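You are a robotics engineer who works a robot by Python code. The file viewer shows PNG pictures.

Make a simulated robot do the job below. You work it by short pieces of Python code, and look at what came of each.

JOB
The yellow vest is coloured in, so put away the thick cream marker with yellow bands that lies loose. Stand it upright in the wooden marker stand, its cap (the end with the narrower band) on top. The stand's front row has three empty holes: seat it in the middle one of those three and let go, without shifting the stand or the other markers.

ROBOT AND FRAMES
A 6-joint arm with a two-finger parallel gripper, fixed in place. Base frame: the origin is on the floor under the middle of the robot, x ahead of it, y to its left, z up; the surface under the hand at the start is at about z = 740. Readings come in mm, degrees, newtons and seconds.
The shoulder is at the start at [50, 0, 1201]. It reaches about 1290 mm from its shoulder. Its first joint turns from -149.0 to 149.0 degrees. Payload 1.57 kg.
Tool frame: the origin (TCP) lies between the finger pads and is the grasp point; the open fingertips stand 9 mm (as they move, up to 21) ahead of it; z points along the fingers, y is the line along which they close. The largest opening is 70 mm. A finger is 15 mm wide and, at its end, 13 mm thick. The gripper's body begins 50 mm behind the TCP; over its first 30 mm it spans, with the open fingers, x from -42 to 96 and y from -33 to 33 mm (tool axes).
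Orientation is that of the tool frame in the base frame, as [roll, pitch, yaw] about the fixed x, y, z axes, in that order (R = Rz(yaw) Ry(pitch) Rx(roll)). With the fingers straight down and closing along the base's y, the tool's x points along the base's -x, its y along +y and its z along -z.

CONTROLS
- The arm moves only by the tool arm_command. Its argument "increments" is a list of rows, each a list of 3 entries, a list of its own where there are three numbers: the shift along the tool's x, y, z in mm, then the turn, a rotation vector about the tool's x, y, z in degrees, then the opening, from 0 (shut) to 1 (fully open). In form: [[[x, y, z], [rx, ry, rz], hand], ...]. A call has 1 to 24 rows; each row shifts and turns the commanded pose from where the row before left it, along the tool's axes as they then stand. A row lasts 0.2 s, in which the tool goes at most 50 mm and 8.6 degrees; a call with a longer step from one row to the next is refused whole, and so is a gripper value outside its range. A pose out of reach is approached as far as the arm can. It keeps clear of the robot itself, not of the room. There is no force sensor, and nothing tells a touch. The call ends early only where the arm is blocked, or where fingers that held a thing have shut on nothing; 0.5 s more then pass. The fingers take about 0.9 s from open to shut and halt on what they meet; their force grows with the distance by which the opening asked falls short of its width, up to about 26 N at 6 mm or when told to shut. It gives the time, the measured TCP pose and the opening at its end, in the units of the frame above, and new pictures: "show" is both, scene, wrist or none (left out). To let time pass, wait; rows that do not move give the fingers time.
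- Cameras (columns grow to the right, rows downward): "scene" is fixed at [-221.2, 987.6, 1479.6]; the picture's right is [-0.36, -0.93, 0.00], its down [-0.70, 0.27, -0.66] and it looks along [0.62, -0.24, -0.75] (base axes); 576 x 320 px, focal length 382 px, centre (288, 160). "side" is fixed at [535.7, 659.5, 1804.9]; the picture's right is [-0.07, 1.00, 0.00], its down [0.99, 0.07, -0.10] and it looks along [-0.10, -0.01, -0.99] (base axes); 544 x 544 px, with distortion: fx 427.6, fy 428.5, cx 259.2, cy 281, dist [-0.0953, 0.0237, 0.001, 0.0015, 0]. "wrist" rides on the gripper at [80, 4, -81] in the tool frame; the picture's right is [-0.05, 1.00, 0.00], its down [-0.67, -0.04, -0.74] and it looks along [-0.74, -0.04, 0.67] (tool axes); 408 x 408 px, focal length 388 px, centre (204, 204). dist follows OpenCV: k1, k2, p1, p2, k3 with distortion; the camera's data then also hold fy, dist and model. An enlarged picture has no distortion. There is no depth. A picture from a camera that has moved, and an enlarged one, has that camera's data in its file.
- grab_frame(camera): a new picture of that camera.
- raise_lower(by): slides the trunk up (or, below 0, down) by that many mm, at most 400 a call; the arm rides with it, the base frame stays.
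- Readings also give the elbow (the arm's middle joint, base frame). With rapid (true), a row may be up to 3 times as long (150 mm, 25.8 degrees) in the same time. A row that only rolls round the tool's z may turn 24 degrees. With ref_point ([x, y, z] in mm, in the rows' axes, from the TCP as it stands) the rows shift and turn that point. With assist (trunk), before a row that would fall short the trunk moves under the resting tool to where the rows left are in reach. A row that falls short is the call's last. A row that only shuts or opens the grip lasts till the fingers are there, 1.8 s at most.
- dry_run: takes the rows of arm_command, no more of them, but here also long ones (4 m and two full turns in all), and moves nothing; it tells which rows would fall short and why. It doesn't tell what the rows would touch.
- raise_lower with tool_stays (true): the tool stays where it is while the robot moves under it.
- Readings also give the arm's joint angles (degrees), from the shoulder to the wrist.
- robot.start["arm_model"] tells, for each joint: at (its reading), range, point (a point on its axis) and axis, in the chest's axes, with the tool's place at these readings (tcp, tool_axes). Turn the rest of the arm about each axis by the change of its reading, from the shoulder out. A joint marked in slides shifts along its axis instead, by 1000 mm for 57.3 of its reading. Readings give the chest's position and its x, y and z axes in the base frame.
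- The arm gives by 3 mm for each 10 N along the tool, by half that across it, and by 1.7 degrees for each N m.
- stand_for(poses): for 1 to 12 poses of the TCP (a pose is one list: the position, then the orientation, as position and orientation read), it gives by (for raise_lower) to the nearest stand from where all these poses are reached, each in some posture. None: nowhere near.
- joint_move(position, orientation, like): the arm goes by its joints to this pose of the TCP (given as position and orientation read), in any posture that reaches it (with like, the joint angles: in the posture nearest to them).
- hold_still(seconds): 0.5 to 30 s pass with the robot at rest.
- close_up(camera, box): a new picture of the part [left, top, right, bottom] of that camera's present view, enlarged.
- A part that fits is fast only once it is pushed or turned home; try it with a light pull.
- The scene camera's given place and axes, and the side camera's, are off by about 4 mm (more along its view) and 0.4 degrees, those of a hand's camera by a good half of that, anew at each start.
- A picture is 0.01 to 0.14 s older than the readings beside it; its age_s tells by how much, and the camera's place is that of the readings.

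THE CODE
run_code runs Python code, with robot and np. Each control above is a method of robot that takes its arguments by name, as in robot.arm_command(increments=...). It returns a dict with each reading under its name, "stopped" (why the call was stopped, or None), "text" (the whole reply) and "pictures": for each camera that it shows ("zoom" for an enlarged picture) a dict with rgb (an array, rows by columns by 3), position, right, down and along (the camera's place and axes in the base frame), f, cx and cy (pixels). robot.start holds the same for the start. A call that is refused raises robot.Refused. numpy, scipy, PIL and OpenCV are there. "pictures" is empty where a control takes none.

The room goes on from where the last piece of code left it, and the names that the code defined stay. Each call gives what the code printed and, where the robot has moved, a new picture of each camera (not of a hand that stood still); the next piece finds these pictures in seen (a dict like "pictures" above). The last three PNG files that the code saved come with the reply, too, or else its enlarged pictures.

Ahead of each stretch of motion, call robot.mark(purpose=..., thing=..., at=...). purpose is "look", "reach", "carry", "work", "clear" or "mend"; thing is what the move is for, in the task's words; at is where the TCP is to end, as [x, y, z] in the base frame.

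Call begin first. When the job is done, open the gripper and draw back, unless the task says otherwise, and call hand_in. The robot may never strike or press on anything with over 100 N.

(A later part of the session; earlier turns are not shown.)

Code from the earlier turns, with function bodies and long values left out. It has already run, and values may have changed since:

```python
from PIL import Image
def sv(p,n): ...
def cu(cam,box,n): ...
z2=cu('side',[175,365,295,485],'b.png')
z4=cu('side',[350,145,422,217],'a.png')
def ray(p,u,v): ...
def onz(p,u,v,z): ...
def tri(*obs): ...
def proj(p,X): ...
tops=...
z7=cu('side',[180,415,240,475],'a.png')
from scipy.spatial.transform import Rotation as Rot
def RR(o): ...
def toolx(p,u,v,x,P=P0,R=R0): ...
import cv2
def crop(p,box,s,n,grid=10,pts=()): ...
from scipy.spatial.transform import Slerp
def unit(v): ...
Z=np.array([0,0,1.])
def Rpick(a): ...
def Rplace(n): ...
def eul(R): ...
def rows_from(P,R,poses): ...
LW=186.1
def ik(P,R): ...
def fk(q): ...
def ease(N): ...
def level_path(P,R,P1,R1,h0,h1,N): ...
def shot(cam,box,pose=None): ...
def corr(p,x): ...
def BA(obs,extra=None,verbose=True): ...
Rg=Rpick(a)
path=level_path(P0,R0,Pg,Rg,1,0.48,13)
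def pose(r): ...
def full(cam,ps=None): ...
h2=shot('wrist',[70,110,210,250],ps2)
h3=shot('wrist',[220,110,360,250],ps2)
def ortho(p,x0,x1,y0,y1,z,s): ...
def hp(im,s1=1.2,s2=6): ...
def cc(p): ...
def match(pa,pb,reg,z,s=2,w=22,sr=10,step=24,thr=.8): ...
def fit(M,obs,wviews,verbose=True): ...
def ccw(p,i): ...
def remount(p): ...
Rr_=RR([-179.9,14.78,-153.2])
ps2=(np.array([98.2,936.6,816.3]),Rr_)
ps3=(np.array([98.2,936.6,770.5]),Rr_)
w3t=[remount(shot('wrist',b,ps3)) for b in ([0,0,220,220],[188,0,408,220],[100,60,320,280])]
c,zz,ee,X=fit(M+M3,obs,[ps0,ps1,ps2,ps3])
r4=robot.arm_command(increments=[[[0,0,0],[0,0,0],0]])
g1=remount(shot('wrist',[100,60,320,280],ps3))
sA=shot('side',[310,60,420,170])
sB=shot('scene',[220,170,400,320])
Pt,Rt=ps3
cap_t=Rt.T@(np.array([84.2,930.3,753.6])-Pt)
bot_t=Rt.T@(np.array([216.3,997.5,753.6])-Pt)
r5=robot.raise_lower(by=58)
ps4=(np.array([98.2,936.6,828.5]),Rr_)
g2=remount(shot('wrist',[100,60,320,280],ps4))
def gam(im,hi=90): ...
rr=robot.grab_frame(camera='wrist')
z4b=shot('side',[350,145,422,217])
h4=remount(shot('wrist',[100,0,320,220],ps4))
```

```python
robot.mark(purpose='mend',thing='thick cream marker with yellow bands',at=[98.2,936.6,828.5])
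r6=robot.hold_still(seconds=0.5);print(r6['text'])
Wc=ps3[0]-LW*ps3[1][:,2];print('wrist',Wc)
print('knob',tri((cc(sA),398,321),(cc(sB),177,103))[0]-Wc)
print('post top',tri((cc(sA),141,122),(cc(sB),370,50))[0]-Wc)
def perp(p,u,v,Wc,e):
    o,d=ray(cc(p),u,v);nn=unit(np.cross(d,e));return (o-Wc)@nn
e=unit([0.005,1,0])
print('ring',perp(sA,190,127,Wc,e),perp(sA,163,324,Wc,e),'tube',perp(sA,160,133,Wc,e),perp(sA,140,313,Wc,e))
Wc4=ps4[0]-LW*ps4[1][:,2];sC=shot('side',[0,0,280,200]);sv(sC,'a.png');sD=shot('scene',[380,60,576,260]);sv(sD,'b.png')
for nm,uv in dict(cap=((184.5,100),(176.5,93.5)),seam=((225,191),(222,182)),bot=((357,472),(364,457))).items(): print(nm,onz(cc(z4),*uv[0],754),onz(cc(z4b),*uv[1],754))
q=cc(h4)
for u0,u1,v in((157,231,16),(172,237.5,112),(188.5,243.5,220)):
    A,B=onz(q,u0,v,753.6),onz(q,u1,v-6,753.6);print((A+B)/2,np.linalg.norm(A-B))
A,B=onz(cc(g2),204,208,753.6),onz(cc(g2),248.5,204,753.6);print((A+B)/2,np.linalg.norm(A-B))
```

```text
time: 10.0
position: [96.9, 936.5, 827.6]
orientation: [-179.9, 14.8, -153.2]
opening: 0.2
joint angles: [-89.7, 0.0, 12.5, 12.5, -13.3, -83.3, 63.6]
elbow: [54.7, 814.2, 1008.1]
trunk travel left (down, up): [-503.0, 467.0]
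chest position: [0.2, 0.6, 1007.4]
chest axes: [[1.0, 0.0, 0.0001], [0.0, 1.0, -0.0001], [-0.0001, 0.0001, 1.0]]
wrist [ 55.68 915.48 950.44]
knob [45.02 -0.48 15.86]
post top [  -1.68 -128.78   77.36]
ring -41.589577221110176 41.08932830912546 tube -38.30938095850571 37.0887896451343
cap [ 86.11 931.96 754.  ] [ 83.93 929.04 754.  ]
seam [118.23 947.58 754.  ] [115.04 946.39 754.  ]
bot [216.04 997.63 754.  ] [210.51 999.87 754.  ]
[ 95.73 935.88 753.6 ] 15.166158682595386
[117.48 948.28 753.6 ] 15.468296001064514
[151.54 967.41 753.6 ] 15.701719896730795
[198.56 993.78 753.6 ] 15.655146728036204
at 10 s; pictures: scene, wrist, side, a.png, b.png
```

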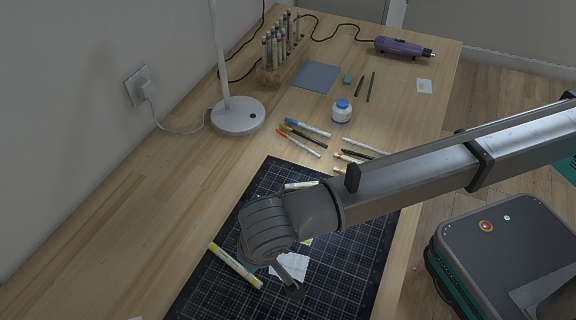

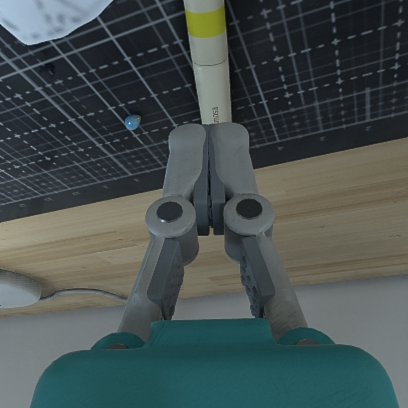

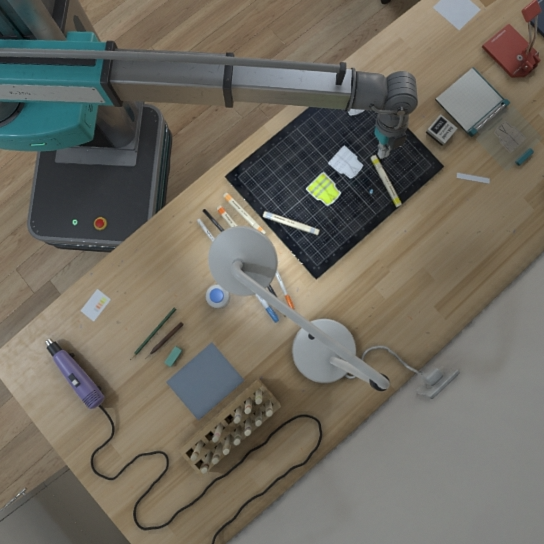

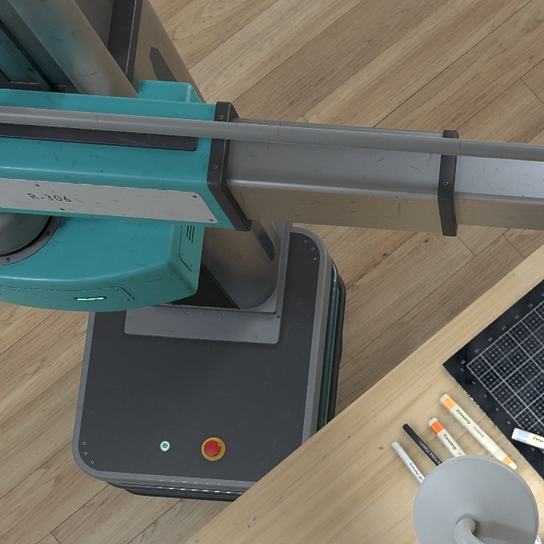

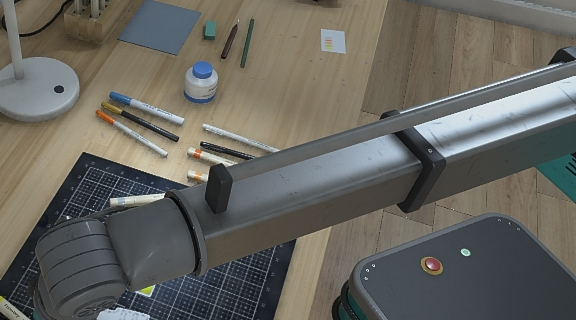

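```python
gy=(toolx(cc(h2),90.7,304.7,7.5,*ps2)+toolx(cc(h3),291.3,281.3,7.5,*ps2))[1]/2;print('grip centre in camera',gy)
Pc,Rc=path[-1][0]+[0,0,-205-45.8+58],Rg   # commanded pose
phi=0.
a=-np.array([np.cos(np.radians(29.3)),np.sin(np.radians(29.3)),0]);Rg2=Rpick(a)
G2=np.array([136.3,958.8,753.6])-gy*Rg2[:,1]-[0.1,0.5,0]
path2=level_path(Pc,Rc,G2+[0,0,15.5],Rg2,.48,.48,5)
rows=rows_from(Pc,Rc,path2);d=robot.dry_run(increments=rows)['text'];print(d,path2[-1][0],eul(Rg2))
robot.mark(purpose='mend',thing='thick cream marker with yellow bands',at=(G2+[0,0,15.5]).round(1).tolist())
if d.startswith('every'):
    r7=robot.arm_command(increments=rows);print(r7['text']);Pc,Rc=path2[-1][:2]
    ps5=(np.r_[Pc[:2]+[.1,.5],1008.44-LW],RR(r7['orientation']))
    h5=remount(shot('wrist',[100,0,320,220],ps5))
    pts=[proj(cc(h5),np.array([136.3,958.8,753.6])-a*s+Rg2[:,1]*w) for s in(0,20,40,60) for w in(-7.85,0,7.85)]
    crop(h5,(100,0,320,408),2.5,'a.png',pts=pts)
```

```text
grip centre in camera 0.848309703200675
every row is in reach [136.62 957.56 821.7 ] [-180.     0.  -150.7]
time: 11.3
position: [138.3, 960.0, 822.0]
orientation: [179.9, -0.2, -150.7]
opening: 33.8
joint angles: [-84.8, 0.0, 13.8, 13.8, 0.1, -90.1, 55.4]
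elbow: [130.8, 860.0, 1007.7]
joints allow a turn about the tool's z of: [110.0, -220.0]
trunk travel left (down, up): [-503.0, 467.0]
chest position: [0.4, 0.6, 1007.9]
chest axes: [[1.0, 0.0, -0.0001], [0.0, 1.0, -0.0001], [0.0001, 0.0001, 1.0]]
at 11 s; pictures: scene, wrist, side, a.png
```

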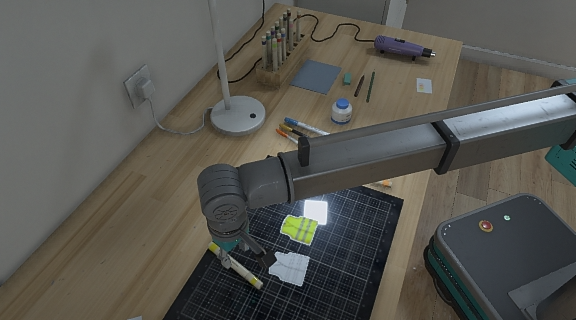

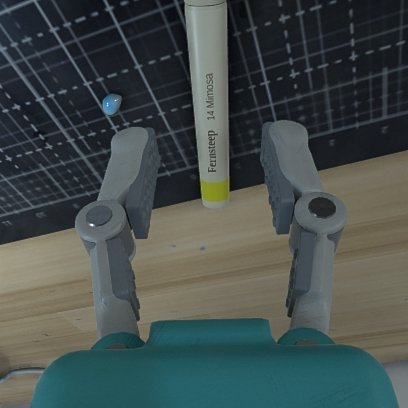

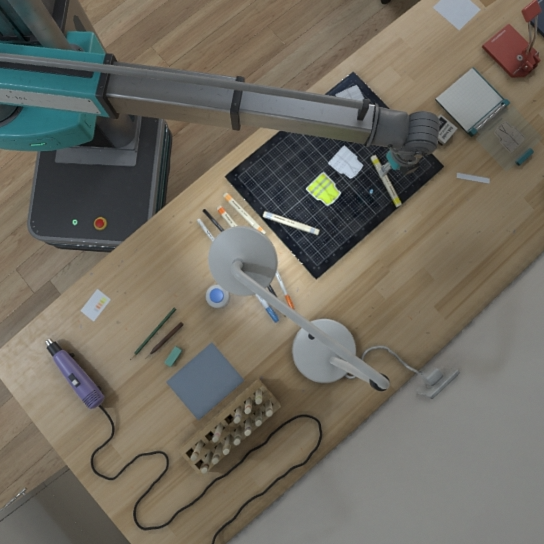

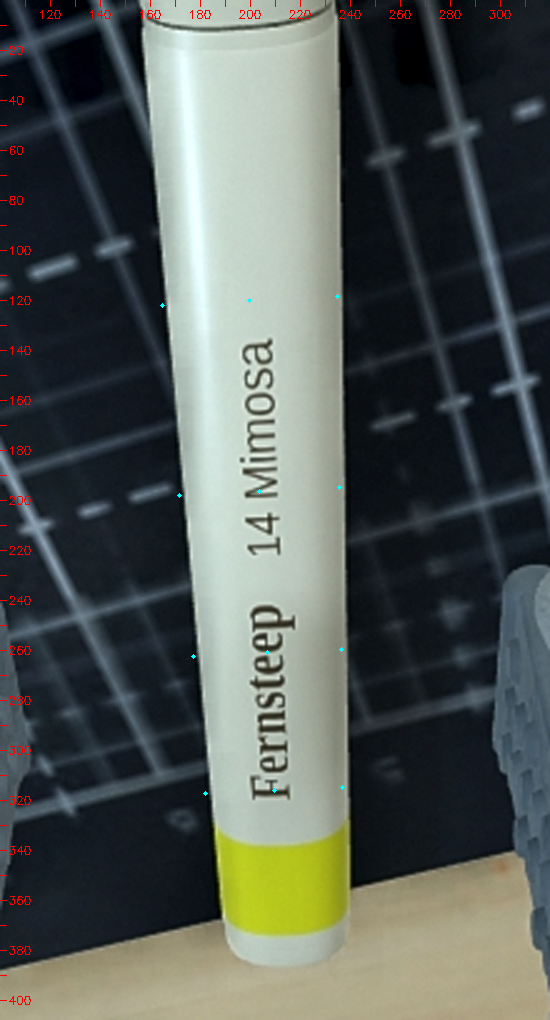

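```python
r8=robot.raise_lower(by=-53.5);print(r8['text'])
ps6=(ps5[0]+[0,0,-53.5],ps5[1])
g3=remount(shot('wrist',[60,0,360,300],ps6))
r9=robot.arm_command(increments=[[[0,0,0],[0,0,0],0]]*3);print(r9['text'])
g4=remount(shot('wrist',[60,0,360,300],ps6));g4z=remount(shot('wrist',[170,230,270,330],ps6))
Image.fromarray(cv2.resize(np.hstack([g3['rgb'],g4['rgb']]),None,fx=1.5,fy=1.5,interpolation=cv2.INTER_CUBIC)).save('a.png')
```

```text
time: 12.5
position: [137.2, 960.2, 768.5]
orientation: [179.9, -0.1, -150.7]
opening: 33.8
joint angles: [-84.8, 0.0, 13.8, 13.8, 0.1, -90.0, 55.5]
elbow: [127.7, 858.4, 955.7]
trunk travel left (down, up): [-449.0, 521.0]
chest position: [-0.8, -0.2, 953.9]
chest axes: [[1.0, 0.0, 0.0001], [0.0, 1.0, -0.0001], [-0.0001, 0.0001, 1.0]]
time: 13.8
position: [137.2, 960.3, 768.5]
orientation: [179.9, -0.1, -150.7]
opening: 15.2
joint angles: [-84.8, 0.0, 13.8, 13.8, 0.1, -90.0, 55.5]
elbow: [130.2, 858.5, 951.6]
joints allow a turn about the tool's z of: [110.0, -220.0]
trunk travel left (down, up): [-449.0, 521.0]
chest position: [-0.8, -0.2, 953.9]
chest axes: [[1.0, 0.0, 0.0001], [0.0, 1.0, -0.0001], [-0.0001, 0.0001, 1.0]]
at 14 s; pictures: scene, wrist, side, a.png
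```

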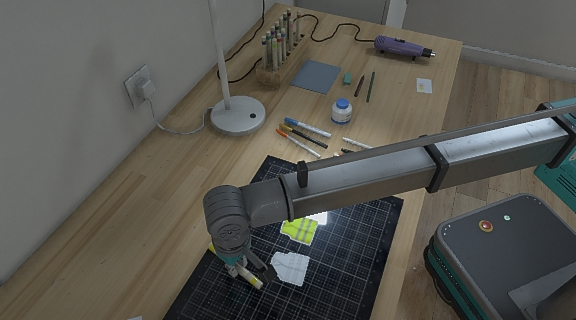

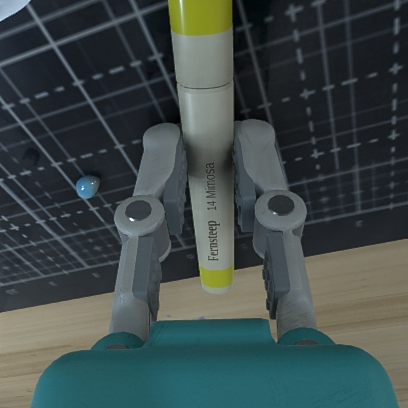

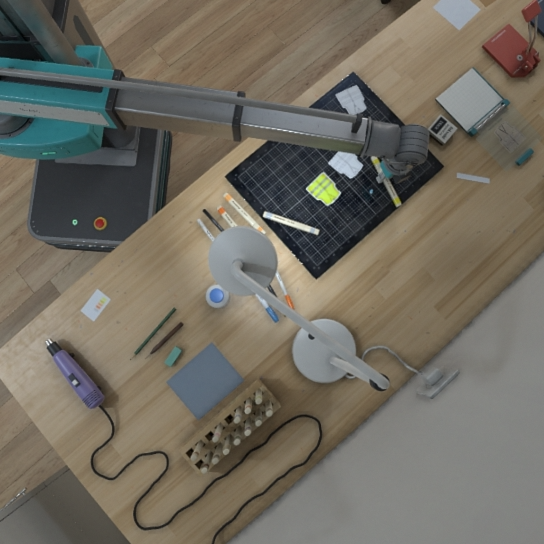

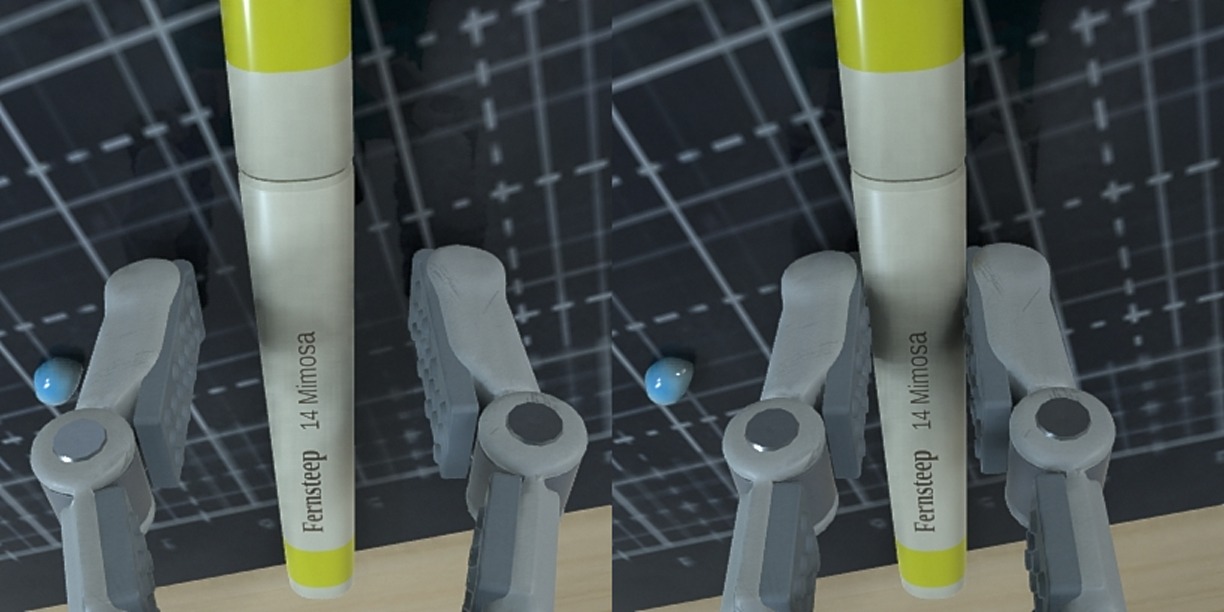

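```python
robot.mark(purpose='carry',thing='thick cream marker with yellow bands',at=[137.2,959.5,828.8])
r10=robot.raise_lower(by=12);print(r10['text'])
ps7=(ps6[0]+[0,0,12],ps6[1])
g5=remount(shot('wrist',[60,0,360,300],ps7));g5z=remount(shot('wrist',[170,230,270,330],ps7))
Image.fromarray(np.vstack([np.hstack([g4['rgb'],g5['rgb']]),np.hstack([g4z['rgb'],g5z['rgb']])])).save('a.png')
```

```text
time: 14.6
position: [136.7, 959.8, 778.8]
orientation: [179.9, -0.1, -150.7]
opening: 15.2
joint angles: [-84.8, 0.0, 13.8, 13.8, 0.1, -90.0, 55.5]
elbow: [126.4, 860.1, 965.4]
trunk travel left (down, up): [-461.0, 509.0]
chest position: [-0.9, 0.4, 966.9]
chest axes: [[1.0, 0.0, 0.0001], [0.0, 1.0, -0.0002], [-0.0001, 0.0002, 1.0]]
at 15 s; pictures: scene, wrist, side, a.png
```

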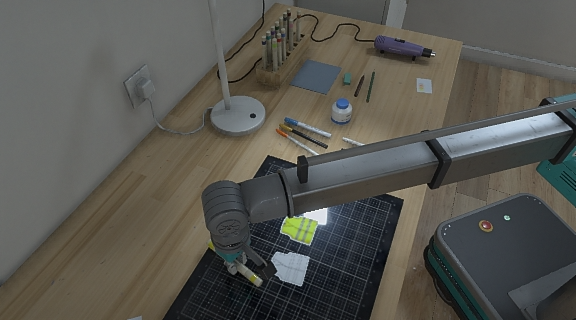

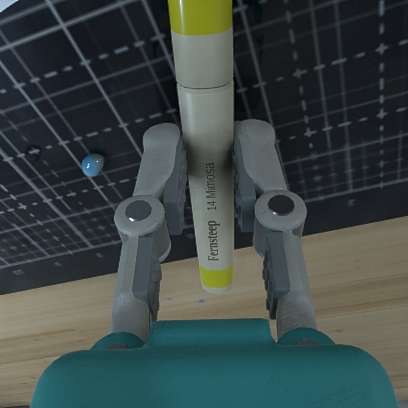

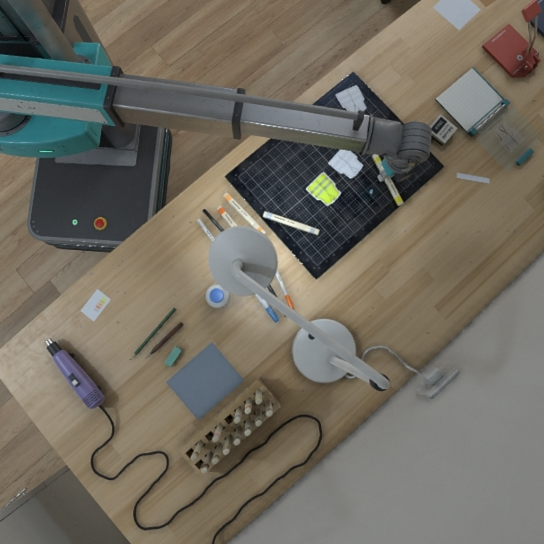

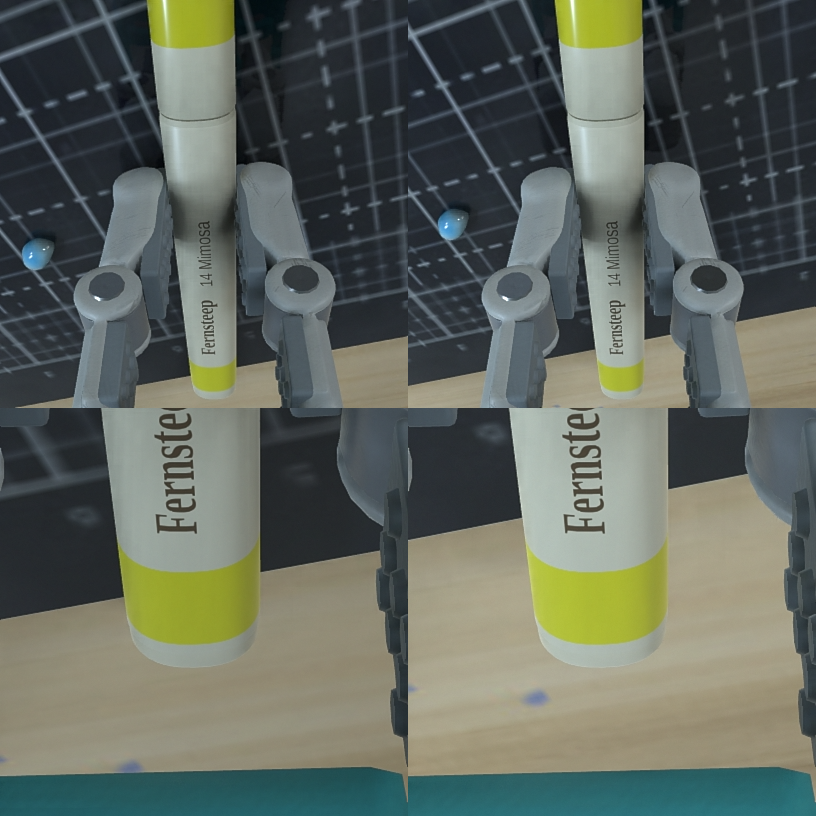

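```python
zt=791.7
hc=[onz(cc(z7),*uv,zt) for uv in((228,191.5),(285,141.5),(267,238))];H=(hc[1]+hc[2])/2
print(hc,H,np.linalg.norm(hc[0]-hc[1]),np.linalg.norm(hc[0]-hc[2]),(X['pink']+X['brown'])/2)
ra=onz(cc(z2),37,406,zt);rb=onz(cc(z2),396,89,zt);rd=unit(rb-ra);n=np.array([rd[1],-rd[0],0]);print(rd,np.degrees(np.arctan2(n[1],n[0])),unit(X['sfr']-X['sfl']))
Rp=Rplace(n);mz=15.2
Pc2=Pc+[0,0,-53.5+12+40]
Wz=(Pc2-LW*Rc[:,2])[2]
Pp=np.r_[H[:2],Wz]-mz*n
q0=ik(Pc2,Rc);q1=ik(Pp,Rp);print(q0,q1)
def sm(t):t=np.clip(t,0,1);return (1-np.cos(np.pi*t))/2
N=24;path3=[]
for i in range(1,N+1):
    t=i/N;q=q0.copy()
    q[0]=q0[0]+(q1[0]-q0[0])*sm(t)
    q[3:]=q0[3:]+(q1[3:]-q0[3:])*sm(t/.9)
    q[4]=q0[4]+(q1[4]-q0[4])*sm(t/.8)
    q[1]=q0[1]+(q1[1]-q0[1])*sm(t/.62)-45*np.sin(np.pi*sm((t-.1)/.9))
    path3.append((*fk(q),0))
rows=rows_from(Pc2,Rc,path3)
pts_t=np.array([[x,0,mz] for x in range(-85,64,12)]+[[98,y,z] for y in(-15,25) for z in(-60,-100)]+[[0,y,-20] for y in(-35,35)]+[[-42,0,-60],[-42,0,-120]])
for (p,r,_),row in zip(path3,rows):
    w=p+pts_t@r.T
    dm=min(np.linalg.norm(np.c_[w[:,:2]-X[k][:2],np.maximum(w[:,2]-894,0)],axis=1).min() for k in tops)
    print(p,round(np.linalg.norm(row[0]),1),round(np.linalg.norm(row[1]),1),'post',np.linalg.norm(w[:,:2]-[607,848],axis=1).min().round(),'z',w[:,2].min().round(),w[:,2].max().round(),'markers',round(dm))
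```

```text
[array([803.07, 555.61, 791.7 ]), array([789.17, 569.68, 791.7 ]), array([814.28, 566.94, 791.7 ])] [801.72 568.31 791.7 ] 19.782065414467613 15.936363380071711 [802.13 568.05 893.74]
[-0.71  0.71  0.  ] 44.8733733066986 [-0.7   0.71 -0.  ]
[ -84.83  960.66 1006.3     0.    -90.     55.53] [ -34.94  742.89 1006.3    90.     -9.93   90.  ]
[138.58 956.7  820.21] 2.1 0.8 post 422.0 z 805.0 940.0 markers 581
[144.42 954.16 820.43] 6.4 2.4 post 414.0 z 805.0 940.0 markers 574
[153.99 949.84 821.33] 10.5 4.1 post 402.0 z 805.0 940.0 markers 562
[167.04 942.83 823.67] 15.0 5.6 post 386.0 z 806.0 940.0 markers 544
[183.49 933.24 828.3 ] 19.6 7.1 post 365.0 z 808.0 940.0 markers 517
[203.46 921.24 836.03] 24.5 8.5 post 340.0 z 813.0 948.0 markers 482
[227.28 906.91 847.39] 30.0 9.8 post 311.0 z 821.0 961.0 markers 443
[255.41 890.17 862.45] 36.0 10.9 post 278.0 z 831.0 978.0 markers 403
[288.27 870.88 880.72] 42.3 11.8 post 244.0 z 843.0 997.0 markers 364
[326.02 848.92 901.11] 48.2 12.4 post 208.0 z 856.0 1018.0 markers 326
[368.42 824.35 922.17] 53.3 12.7 post 173.0 z 869.0 1038.0 markers 291
[414.76 797.55 942.36] 57.2 12.7 post 143.0 z 882.0 1057.0 markers 248
[463.98 769.28 960.3 ] 59.5 12.4 post 126.0 z 893.0 1074.0 markers 198
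[514.83 740.65 975.08] 60.2 11.7 post 124.0 z 902.0 1087.0 markers 148
[566.04 712.9  986.37] 59.3 10.8 post 121.0 z 908.0 1096.0 markers 99
[614.48 685.22 994.32] 56.4 9.6 post 137.0 z 913.0 1101.0 markers 55
[657.64 657.89 999.51] 51.4 8.2 post 175.0 z 916.0 1104.0 markers 31
[ 694.55  632.56 1002.67] 44.9 6.6 post 216.0 z 918.0 1105.0 markers 30
[ 724.59  610.69 1004.52] 37.2 4.9 post 243.0 z 920.0 1105.0 markers 29
[ 748.21  592.7  1005.62] 29.7 3.3 post 267.0 z 921.0 1105.0 markers 37
[ 766.82  577.87 1006.2 ] 23.8 2.0 post 287.0 z 921.0 1104.0 markers 27
[ 780.2   566.78 1006.3 ] 17.4 1.1 post 302.0 z 921.0 1104.0 markers 31
[ 788.26  559.91 1006.3 ] 10.6 0.6 post 312.0 z 921.0 1104.0 markers 37
[ 790.95  557.58 1006.3 ] 3.6 0.2 post 315.0 z 921.0 1104.0 markers 40
at 15 s; pictures: none, as the robot has not moved
```

```python
Pc2=Pc+[0,0,-53.5+12+30];Wz=(Pc2-LW*Rc[:,2])[2]
n=np.array([np.cos(np.radians(44.8)),np.sin(np.radians(44.8)),0]);Rp=Rplace(n)
Pp=np.r_[H[:2],Wz]-mz*n-0.5*n
q0=ik(Pc2,Rc);q1=ik(Pp,Rp)
def qt(t):
    q=q0+(q1-q0)*t
    q[4]=q0[4]+(q1[4]-q0[4])*(1-(1-t)**1.5)
    q[1]=q0[1]+(q1[1]-q0[1])*(1-(1-t)**1.6)-85*np.sin(np.pi*t**1.7)
    return q
ts=np.linspace(0,1,401);PP=[fk(qt(t)) for t in ts]
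cost=np.r_[0,np.cumsum([max(np.linalg.norm(b[0]-a_[0])/50,Rot.from_matrix(a_[1].T@b[1]).magnitude()*180/np.pi/8.6) for a_,b in zip(PP,PP[1:])])]
wt=np.r_[.25,.55,.85,np.ones(18),.85,.55,.22];print(cost[-1],wt.sum())
path3=[(*fk(qt(t)),0) for t in np.interp(np.cumsum(wt)/wt.sum()*cost[-1],cost,ts)]
rows=rows_from(Pc2,Rc,path3);ok=True
for (p,r,_),row in zip(path3,rows):
    w=p+pts_t@r.T
    dm=min(np.linalg.norm(np.c_[w[:,:2]-X[k][:2],np.maximum(w[:,2]-894,0)],axis=1).min() for k in tops);dp=np.linalg.norm(w[:,:2]-[607,848],axis=1).min()
    print(p,round(np.linalg.norm(row[0]),1),round(np.linalg.norm(row[1]),1),'post',dp.round(),'z',w[:,2].min().round(),w[:,2].max().round(),'markers',round(dm))
    ok&=bool(dm>22 and dp>70 and w[:,2].min()>780 and np.linalg.norm(row[0])<50 and np.linalg.norm(row[1])<8.58)
print(ok)
if ok:
    robot.mark(purpose='carry',thing='thick cream marker with yellow bands',at=Pp.round(1).tolist())
    r11=robot.raise_lower(by=30);print(r11['position'],r11['opening'])
    d=robot.dry_run(increments=rows)['text'];print(d)
    if d.startswith('every') and r11['opening']>15:
        r12=robot.arm_command(increments=rows);print(r12['text'],Pp,eul(Rp));Pc,Rc=path3[-1][:2]
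```

```text
20.084784594584445 21.269999999999996
[143.02 957.31 810.29] 6.4 2.0 post 417.0 z 795.0 930.0 markers 577
[157.03 956.1  811.09] 14.1 4.5 post 402.0 z 795.0 930.0 markers 563
[178.55 952.77 813.87] 22.0 6.9 post 378.0 z 797.0 931.0 markers 540
[203.86 946.8  819.34] 26.6 8.1 post 349.0 z 801.0 932.0 markers 505
[229.34 938.64 826.89] 27.8 8.1 post 319.0 z 807.0 936.0 markers 467
[255.13 928.24 836.19] 29.3 8.1 post 289.0 z 813.0 946.0 markers 431
[281.28 915.57 846.92] 31.0 8.1 post 258.0 z 821.0 958.0 markers 395
[307.81 900.62 858.76] 32.7 8.1 post 228.0 z 829.0 970.0 markers 361
[334.71 883.42 871.37] 34.3 8.1 post 197.0 z 837.0 983.0 markers 329
[361.98 864.07 884.46] 35.9 8.1 post 169.0 z 846.0 997.0 markers 299
[389.6  842.75 897.72] 37.3 8.1 post 143.0 z 854.0 1010.0 markers 272
[417.61 819.68 910.88] 38.6 8.1 post 124.0 z 862.0 1023.0 markers 248
[446.09 795.18 923.68] 39.7 8.1 post 113.0 z 870.0 1036.0 markers 213
[475.19 769.61 935.89] 40.6 8.1 post 115.0 z 877.0 1048.0 markers 178
[505.16 743.37 947.29] 41.4 8.1 post 126.0 z 884.0 1059.0 markers 144
[536.32 716.86 957.73] 42.2 8.1 post 134.0 z 889.0 1069.0 markers 112
[569.1  690.46 967.05] 43.1 8.1 post 138.0 z 894.0 1077.0 markers 81
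[603.98 664.47 975.16] 44.2 8.1 post 154.0 z 899.0 1084.0 markers 57
[641.46 639.07 981.99] 45.8 8.1 post 183.0 z 902.0 1090.0 markers 49
[681.39 614.6  987.48] 47.2 8.0 post 221.0 z 905.0 1093.0 markers 40
[722.45 591.67 991.62] 47.2 7.6 post 261.0 z 907.0 1095.0 markers 42
[757.97 573.18 994.3 ] 40.1 6.1 post 288.0 z 909.0 1095.0 markers 20
[781.2  561.67 995.75] 26.0 3.8 post 307.0 z 911.0 1095.0 markers 27
[790.58 557.25 996.3 ] 10.4 1.5 post 315.0 z 911.0 1094.0 markers 34
False
at 15 s; pictures: none, as the robot has not moved
```

```python
def qt(t):
    q=q0+(q1-q0)*t
    q[0]=q0[0]+(q1[0]-q0[0])*(.4*t+.6*sm(t))
    q[4]=q0[4]+(q1[4]-q0[4])*(1-(1-t)**1.5)
    q[1]=q0[1]+(q1[1]-q0[1])*(1-(1-t)**1.6)-90*np.sin(np.pi*t**1.7)
    return q
PP=[fk(qt(t)) for t in ts]
cost=np.r_[0,np.cumsum([max(np.linalg.norm(b[0]-a_[0])/50,Rot.from_matrix(a_[1].T@b[1]).magnitude()*180/np.pi/8.6) for a_,b in zip(PP,PP[1:])])]
path3=[(*fk(qt(t)),0) for t in np.interp(np.cumsum(wt)/wt.sum()*cost[-1],cost,ts)]
rows=rows_from(Pc2,Rc,path3);T=[]
for (p,r,_),row in zip(path3,rows):
    w=p+pts_t@r.T
    T.append([min(np.linalg.norm(np.c_[w[:,:2]-X[k][:2],np.maximum(w[:,2]-894,0)],axis=1).min() for k in tops),np.linalg.norm(w[:,:2]-[607,848],axis=1).min(),w[:,2].min(),-w[:,2].max(),-np.linalg.norm(row[0]),-np.linalg.norm(row[1])])
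T=np.min(T,0);print(T)
if (T>[22,70,780,-1100,-50,-8.58]).all():
    robot.mark(purpose='carry',thing='thick cream marker with yellow bands',at=Pp.round(1).tolist())
    r11=robot.raise_lower(by=30);print(r11['position'],r11['opening'])
    d=robot.dry_run(increments=rows)['text'];print(d)
    if d.startswith('every') and r11['opening']>15:
        r12=robot.arm_command(increments=rows);print(r12['text'],Pp,eul(Rp));Pc,Rc=path3[-1][:2]
```

```text
[   28.41   115.19   794.97 -1095.14   -47.11    -8.1 ]
[136.9, 958.6, 811.0] 15.2
would fall short: row 16, 18, 21, 23 (row 16: the arm can't take that pose from this posture; short by 36.0 mm and 6.0 degrees; another posture of the arm reaches the last pose; with assist the robot looks for a place from which the rows are in reach)
at 16 s; pictures: scene, wrist, side
```

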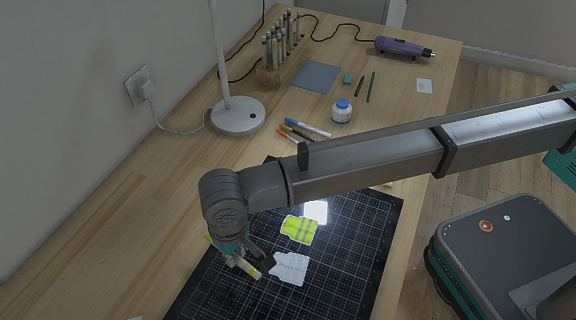

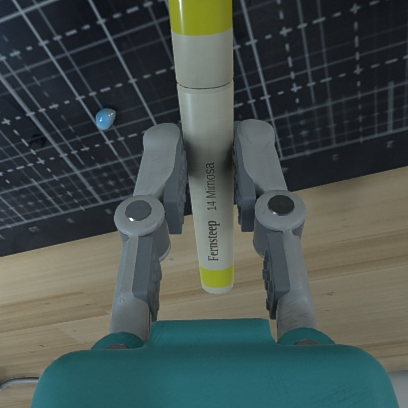

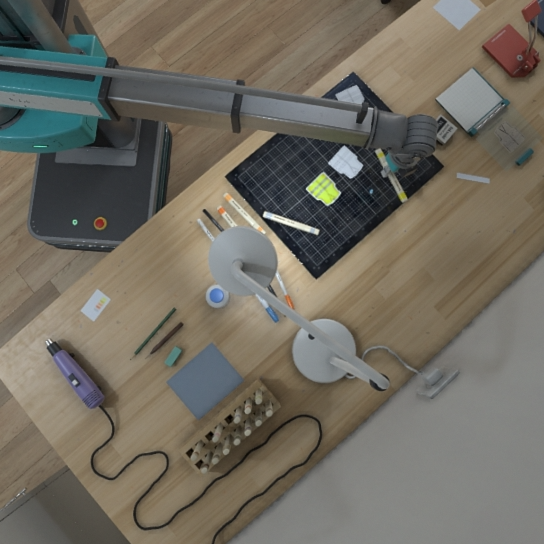

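```python
print(r11['text'],Pc2,eul(Rc))
for dz in(-1.5,-1,-.6,-.3,0,.3,.6,1,1.5):
    pa=[(p+Z*dz*(1+r[2,2]),r,0) for p,r,_ in path3]
    print(dz,robot.dry_run(increments=rows_from(Pc2,Rc,pa))['text'][:140])
print(robot.dry_run(increments=rows_from(Pc2-LW*Rc[:,2]+LW*RR(r11['orientation'])[:,2],RR(r11['orientation']),path3))['text'])
```

```text
time: 15.6
position: [136.9, 958.6, 811.0]
orientation: [179.9, -0.1, -150.7]
opening: 15.2
joint angles: [-84.8, 0.0, 13.9, 13.9, 0.1, -90.0, 55.5]
elbow: [128.5, 860.4, 998.3]
trunk travel left (down, up): [-491.0, 479.0]
chest position: [0.3, 0.5, 996.3]
chest axes: [[1.0, 0.0, 0.0001], [0.0, 1.0, -0.0001], [-0.0001, 0.0001, 1.0]] [136.62 957.56 810.2 ] [-180.     0.  -150.7]
-1.5 every row is in reach
-1 would fall short: row 16 (row 16: the arm can't take that pose from this posture; short by 12.0 mm and 2.0 degrees; another posture of the a
-0.6 would fall short: row 16 (row 16: the arm can't take that pose from this posture; short by 13.0 mm and 2.0 degrees; another posture of the a
-0.3 would fall short: row 16, 21 (row 16: the arm can't take that pose from this posture; short by 24.0 mm and 4.0 degrees; another posture of t
0 would fall short: row 16, 18, 21, 23 (row 16: the arm can't take that pose from this posture; short by 36.0 mm and 6.0 degrees; another post
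0.3 would fall short: row 16, 18, 21, 23 (row 16: the arm can't take that pose from this posture; short by 36.0 mm and 6.0 degrees; another post
0.6 would fall short: row 16, 19, 21, 22, 24 (row 16: the arm can't take that pose from this posture; short by 36.0 mm and 6.0 degrees; another 
1 would fall short: row 14, 21 (row 14: the arm can't take that pose from this posture; short by 13.0 mm and 2.0 degrees; another posture of t
1.5 would fall short: row 14, 16, 18, 19, 21, 22, 24 (row 14: the arm can't take that pose from this posture; short by 26.0 mm and 4.0 degrees; 
would fall short: row 14, 16, 18, 19, 21, 22, 24 (row 14: the arm can't take that pose from this posture; short by 26.0 mm and 4.0 degrees; another posture of the arm reaches the last pose; with assist the robot looks for a place from which the rows are in reach)
at 16 s; pictures: scene, wrist, side
```

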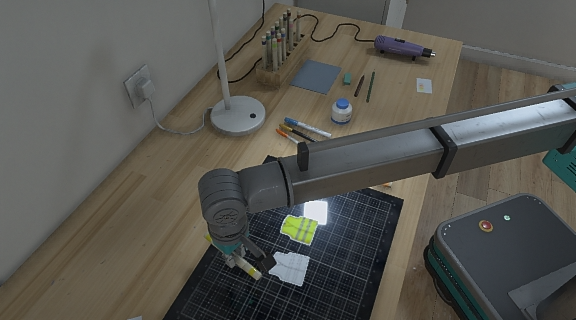

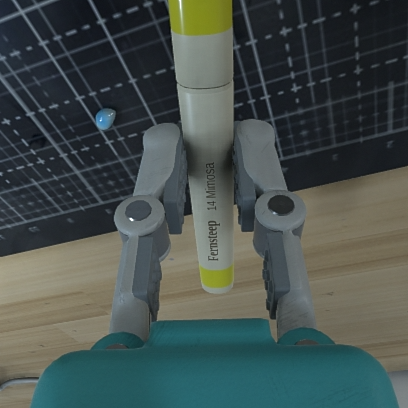

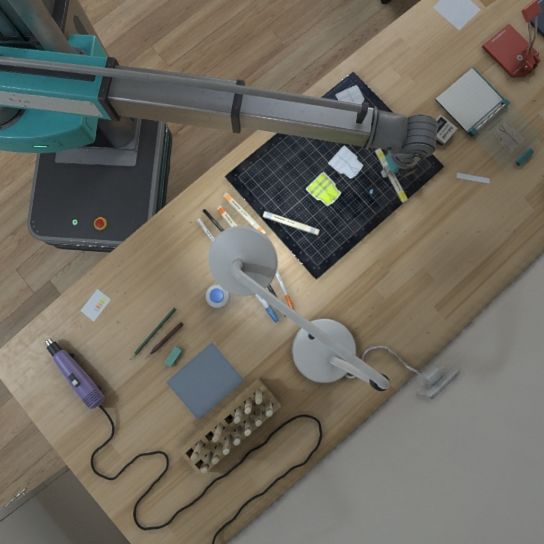

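```python
def feas(rows): return robot.dry_run(increments=rows)['text'].startswith('every')
def interval(fn,c0=0):
    for s in (0,-1,1,-2,2,-3,3):
        if feas(fn(c0+s)): c0+=s;break
    else: return None
    out=[]
    for sg in(-1,1):
        lo,hi=0,4
        for _ in range(5):
            m=(lo+hi)/2
            if feas(fn(c0+sg*m)):lo=m
            else:hi=m
        out.append(c0+sg*(lo+hi)/2)
    return out
import time;t0=time.time()
DD=[[8,0,0],[400,0,0],[0,-400,0]];res=[]
for dv in DD:
    iv=interval(lambda dz:rows_from(Pc2,Rc,[(Pc2+dv+Z*dz,Rc,0)]));res.append(iv);print(dv,iv,time.time()-t0)
```

```text
[8, 0, 0] [-2.8125, 2.1875] 0.9259099960327148
[400, 0, 0] [-1.3125, 3.1875] 1.822476863861084
[0, -400, 0] [-1.3125, 3.3125] 2.786635160446167
at 16 s; pictures: scene, wrist, side
```

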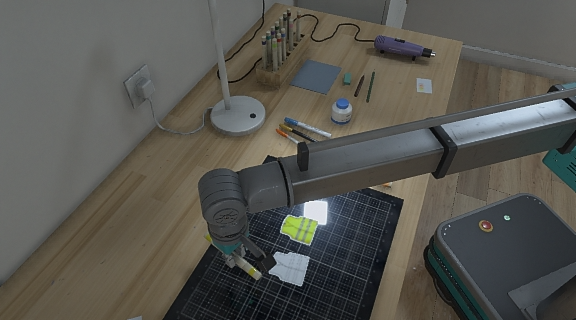

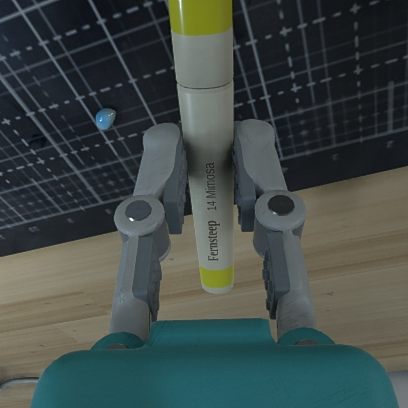

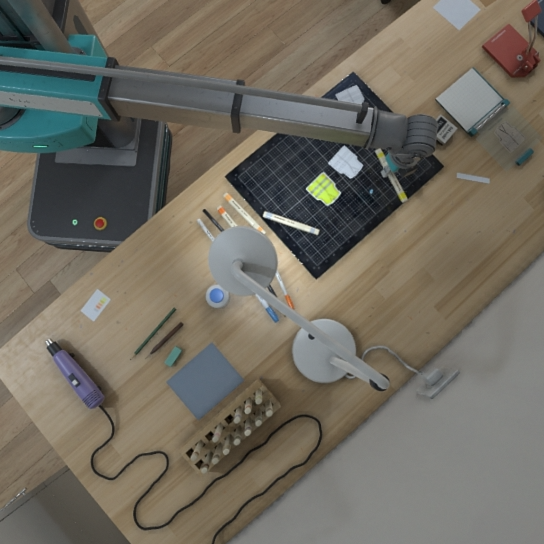

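```python
tilt=Rot.from_rotvec([1.3/400,1.25/400,0]).as_matrix();Rc2=tilt@Rc;print(eul(Rc2))
for dv in DD+[[500,-400,0]]: print(dv,interval(lambda dz:rows_from(Pc2,Rc2,[(Pc2+dv+Z*dz,Rc2,0)])))
qa=ik(Pc2,Rc2)
def jp(dq,dz,N=12): return rows_from(Pc2,Rc2,[(fk(qa+np.array(dq)*t)[0]+Z*dz*t*t,fk(qa+np.array(dq)*t)[1],0) for t in np.arange(1,N+1)/N])
for dq in([0,0,0,0,40,0],[0,0,0,0,80,0],[0,0,0,45,0,0],[0,0,0,90,0,0],[0,0,0,0,0,35],[0,0,0,45,50,17],[0,0,0,90,80,35]):
    print(dq,interval(lambda dz:jp(dq,dz)) or interval(lambda dz:jp(dq,dz),-7))
```

```text
[ 179.75   -0.07 -150.7 ]
[8, 0, 0] [-2.9375, 2.1875]
[400, 0, 0] [-2.5625, 1.6875]
[0, -400, 0] [-2.6875, 1.9375]
[500, -400, 0] [-4.5625, -1.5625]
[0, 0, 0, 0, 40, 0] [-2.8125, 2.9375]
[0, 0, 0, 0, 80, 0] [-3.3125, 3.3125]
[0, 0, 0, 45, 0, 0] [-3.0625, 3.0625]
[0, 0, 0, 90, 0, 0] [-3.5625, 3.4375]
[0, 0, 0, 0, 0, 35] [-2.4375, 2.4375]
[0, 0, 0, 45, 50, 17] [-3.4375, 3.3125]
[0, 0, 0, 90, 80, 35] [-3.9375, 2.4375]
at 16 s; pictures: scene, wrist, side
```

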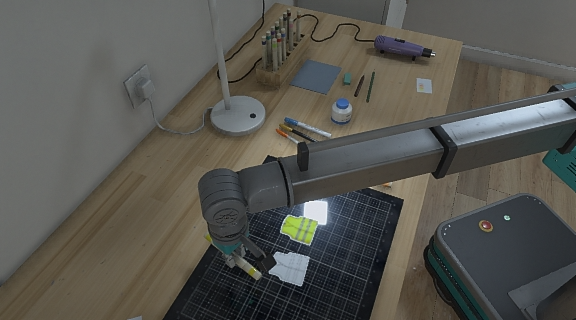

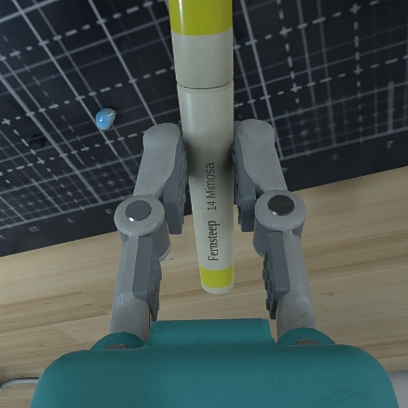

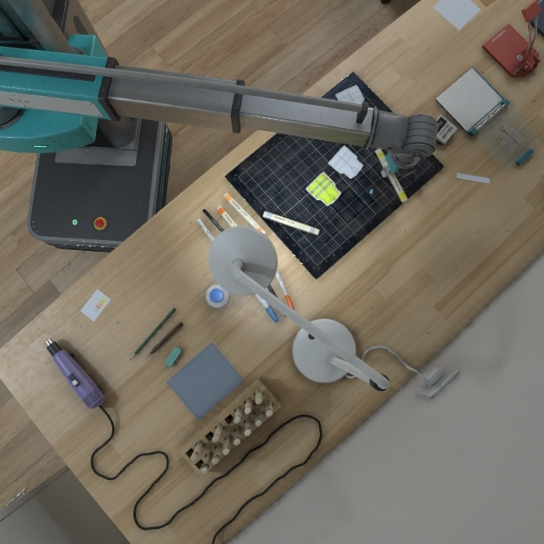

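```python
def pth(d0,d1): return [(p+Z*(d0*min(1,(i+1)/3)+d1*(1+r[2,2])),r,0) for i,(p,r,_) in enumerate(path3)]
for d0 in(-1.5,-1,-.5,0,.5):
    print(d0,''.join('#' if feas(rows_from(Pc2,Rc,pth(d0,d1))) else '.' for d1 in np.arange(-6,2.1,.5)))
```

```text
-1.5 ..........#####..
-1 ......######.....
-0.5 ....#######......
0 ...#######.......
0.5 .########........
at 16 s; pictures: scene, wrist, side
```

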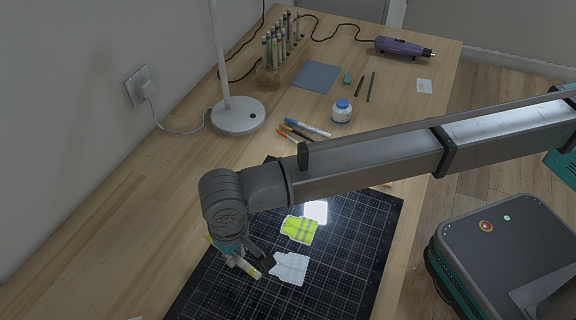

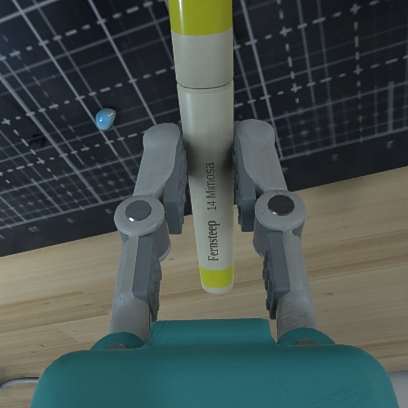

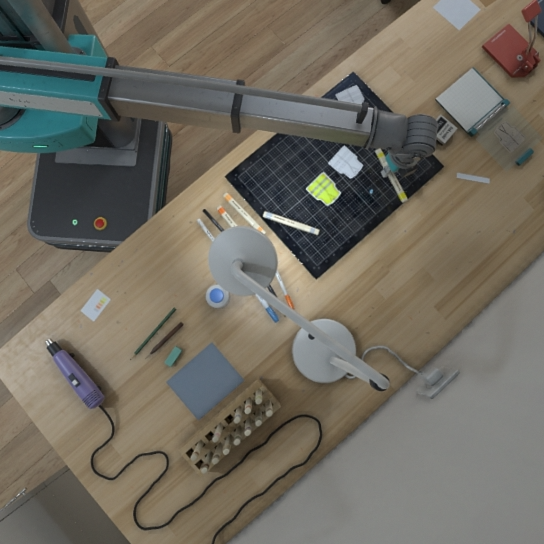

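```python
path3b=pth(-.2,-2.6);rows=rows_from(Pc2,Rc,path3b)
assert feas(rows)
robot.mark(purpose='carry',thing='thick cream marker with yellow bands',at=Pp.round(1).tolist())
r12=robot.arm_command(increments=rows);print(r12['text'],Pp,eul(Rp))
ps8=pose(r12);print(Rot.from_matrix(Rp.T@ps8[1]).as_rotvec(degrees=True))
g6=remount(shot('wrist',[60,0,360,300],ps8));g6z=remount(shot('wrist',[170,230,270,330],ps8))
Image.fromarray(np.vstack([np.hstack([g4['rgb'],g6['rgb']]),np.hstack([g4z['rgb'],g6z['rgb']])])).save('a.png')
s8=shot('side',[160,400,260,500]);sv(s8,'b.png')
```

```text
solution.py:74: UserWarning: Gimbal lock detected. Setting third angle to zero since it is not possible to uniquely determine all angles.
time: 17.5
position: [226.6, 924.5, 845.5]
orientation: [145.5, -8.9, -172.1]
opening: 15.2
joint angles: [-75.4, 0.0, 10.6, 10.6, 22.4, -61.7, 64.4]
elbow: [236.5, 726.8, 995.8]
out of reach, approached as far as the arm can: row 7 (row 7: the arm can't take that pose from this posture; short by 10.0 mm and 3.0 degrees)
joints allow a turn about the tool's z of: [100.0, -230.0]
trunk travel left (down, up): [-491.0, 479.0]
chest position: [0.3, 0.5, 996.5]
chest axes: [[1.0, 0.0, 0.0], [0.0, 1.0, -0.0001], [0.0, 0.0001, 1.0]] [790.58 557.25 996.3 ] [-135.2  -90.     0. ]
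[ 87.68  -1.93 -92.35]
at 17 s; pictures: scene, wrist, side, a.png, b.png
```

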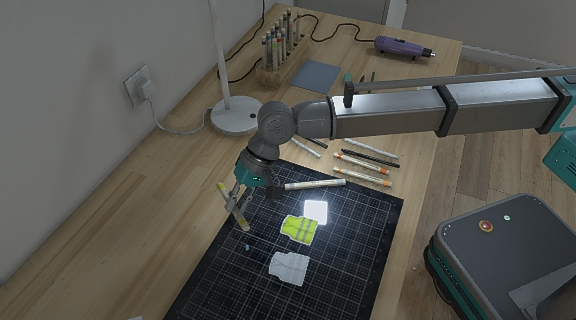

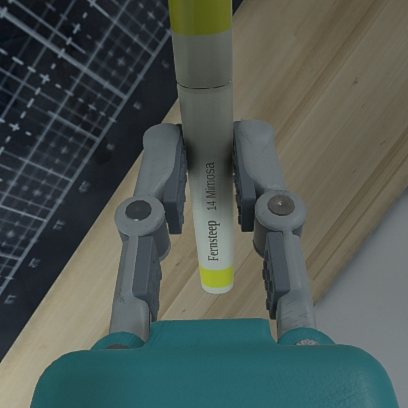

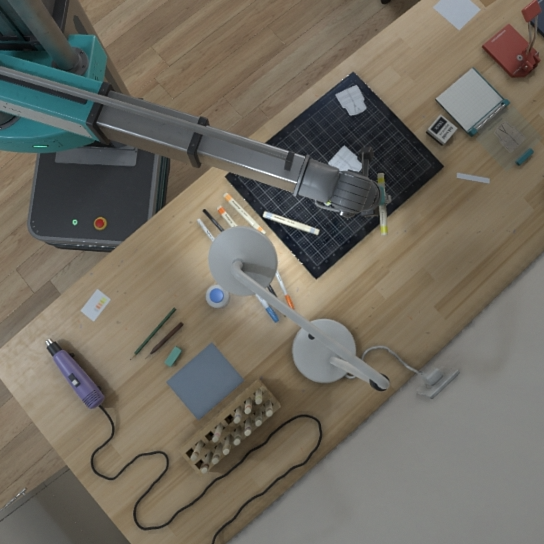

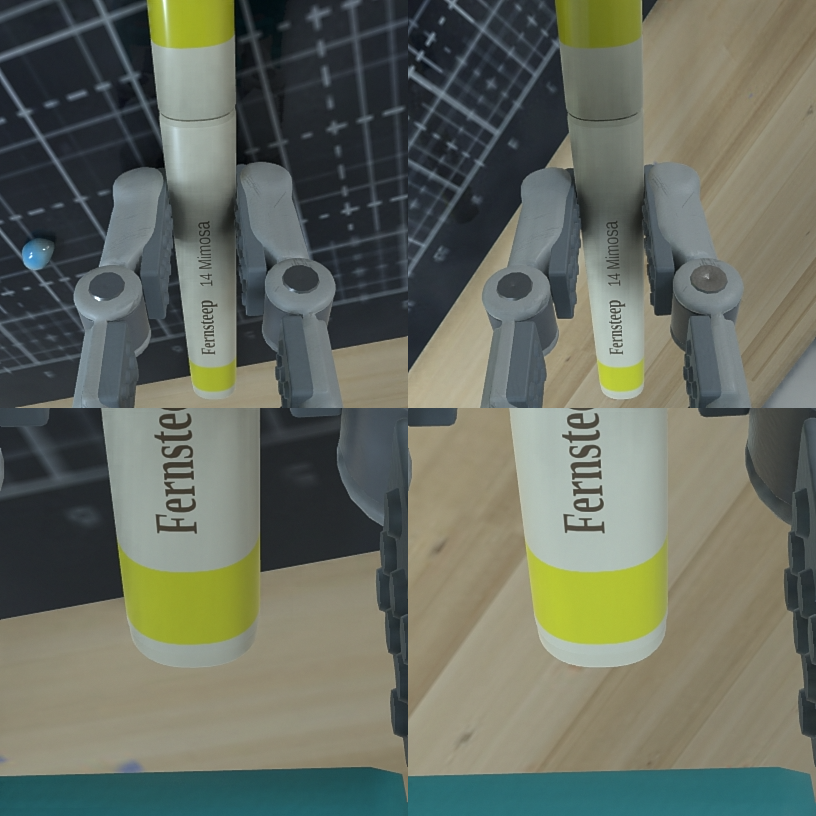

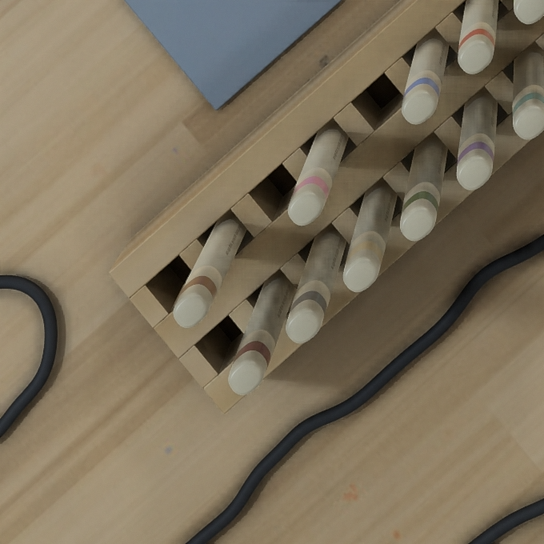

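```python
pa,pb=path3b[5],path3b[6]
Pe=pa[0]+(pb[0]-pa[0])*2/3;Re=Slerp([0,1],Rot.from_matrix([pa[1],pb[1]]))(2/3).as_matrix()
print(Pe,eul(Re),ik(Pe,Re),ik(*ps8))
t0_=ts[np.argmin([np.linalg.norm(p-Pe) for p,_ in PP])];c0=np.interp(t0_,ts,cost)
wt2=np.r_[.3,.6,.9,np.ones(14),.85,.55,.22]
path4=[(*fk(qt(t)),0) for t in np.interp(c0+np.cumsum(wt2)/wt2.sum()*(cost[-1]-c0),cost,ts)]
def centre(P,R,path):
    done=[];dz=0
    for p,r,h in path:
        iv=interval(lambda d:rows_from(P,R,done+[(p+Z*d,r,h)]),dz);dz=np.mean(iv);done.append((p+Z*dz,r,h));print(np.round(iv,1),end=' ')
    return done
path4b=centre(Pe,Re,path4);print(feas(rows_from(Pe,Re,path4b)))
```

```text
[227.45 926.83 844.61] [ 145.33   -9.04 -171.89] [-75.32 852.47 995.77  22.69 -61.68  64.25] [-75.38 850.06 997.02  22.34 -61.68  64.55]
[-3.9  1.2] [-5.2  0.7] [-4.8  1.2] [-5.4  0.9] [-4.2  1.7] [-4.4  1.9] [-5.2  1.4] [-5.8  0.4] [-5.5  1.2] [-6.1  0.6] [-6.3  0.6] [-6.8 -0.2] [-7.4 -1.2] [-8.2 -2.9] [-9.4 -2.5] [-9.9 -4.2] [-10.2  -3.5] [-10.1  -3.2] [-9.6 -2.7] [-8.6 -2.2] True
at 17 s; pictures: scene, wrist, side
```

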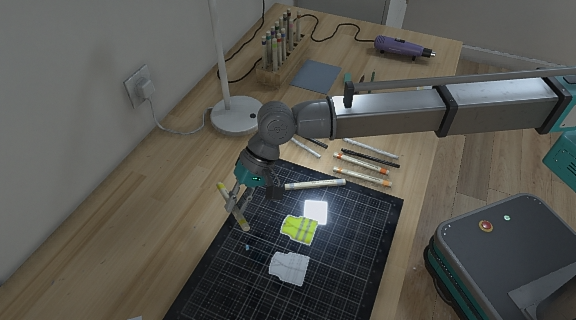

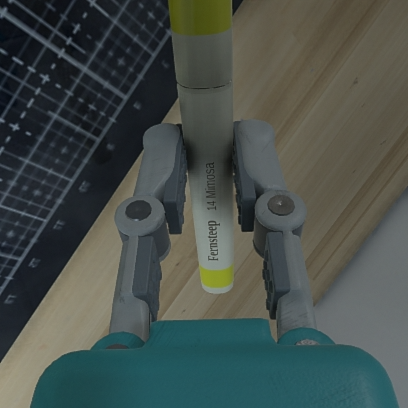

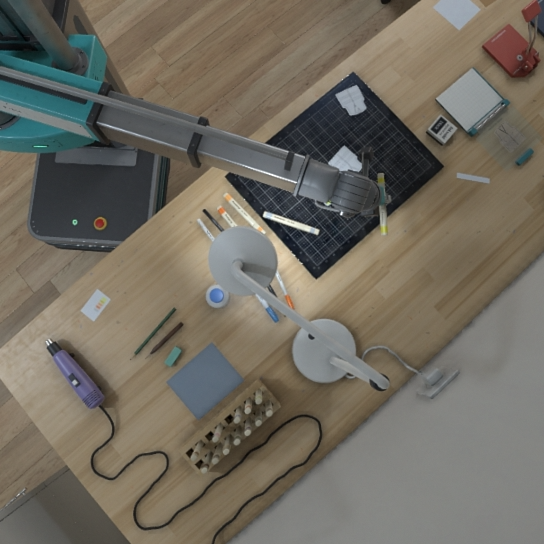

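```python
path4c=centre(*ps8,path4);rows=rows_from(*ps8,path4c)
print(max(np.linalg.norm(r[0]) for r in rows),max(np.linalg.norm(r[1]) for r in rows))
assert feas(rows)
robot.mark(purpose='carry',thing='thick cream marker with yellow bands',at=Pp.round(1).tolist())
r13=robot.arm_command(increments=rows);print(r13['text'],Pp)
ps9=pose(r13);print(Rot.from_matrix(Rp.T@ps9[1]).as_rotvec(degrees=True))
g7=remount(shot('wrist',[60,0,360,300],ps9));g7z=remount(shot('wrist',[170,230,270,330],ps9))
Image.fromarray(np.vstack([np.hstack([g4['rgb'],g7['rgb']]),np.hstack([g4z['rgb'],g7z['rgb']])])).save('a.png')
s9=shot('side',[150,400,270,520]);sv(s9,'b.png')
```

```text
[-3.1  2.6] [-3.8  1.9] [-3.2  2.6] [-3.6  2.4] [-2.6  3.3] [-2.7  3.8] [-3.1  3.5] [-3.8  2.6] [-3.1  3.4] [-3.7  3.1] [-3.8  3.1] [-4.2  2.5] [-4.8  1.6] [-5.6  0.1] [-6.3  0.6] [-6.8 -1.2] [-7.2 -0.3] [-6.9 -0.1] [-6.4  0.4] [-5.3  0.9] 43.3025190540554 7.418750521310317
time: 22.0
position: [793.6, 562.5, 994.8]
orientation: [-170.0, -89.6, 35.2]
opening: 15.2
joint angles: [-35.0, 0.0, 7.7, 7.7, 87.9, -10.2, 92.1]
elbow: [577.9, 373.1, 998.6]
joints allow a turn about the tool's z of: [80.0, -260.0]
trunk travel left (down, up): [-491.0, 479.0]
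chest position: [0.2, -0.3, 998.4]
chest axes: [[1.0, 0.0, -0.0001], [0.0, 1.0, -0.0001], [0.0001, 0.0001, 1.0]] [790.58 557.25 996.3 ]
[ 0.4  -0.39  0.07]
at 22 s; pictures: scene, wrist, side, a.png, b.png
```

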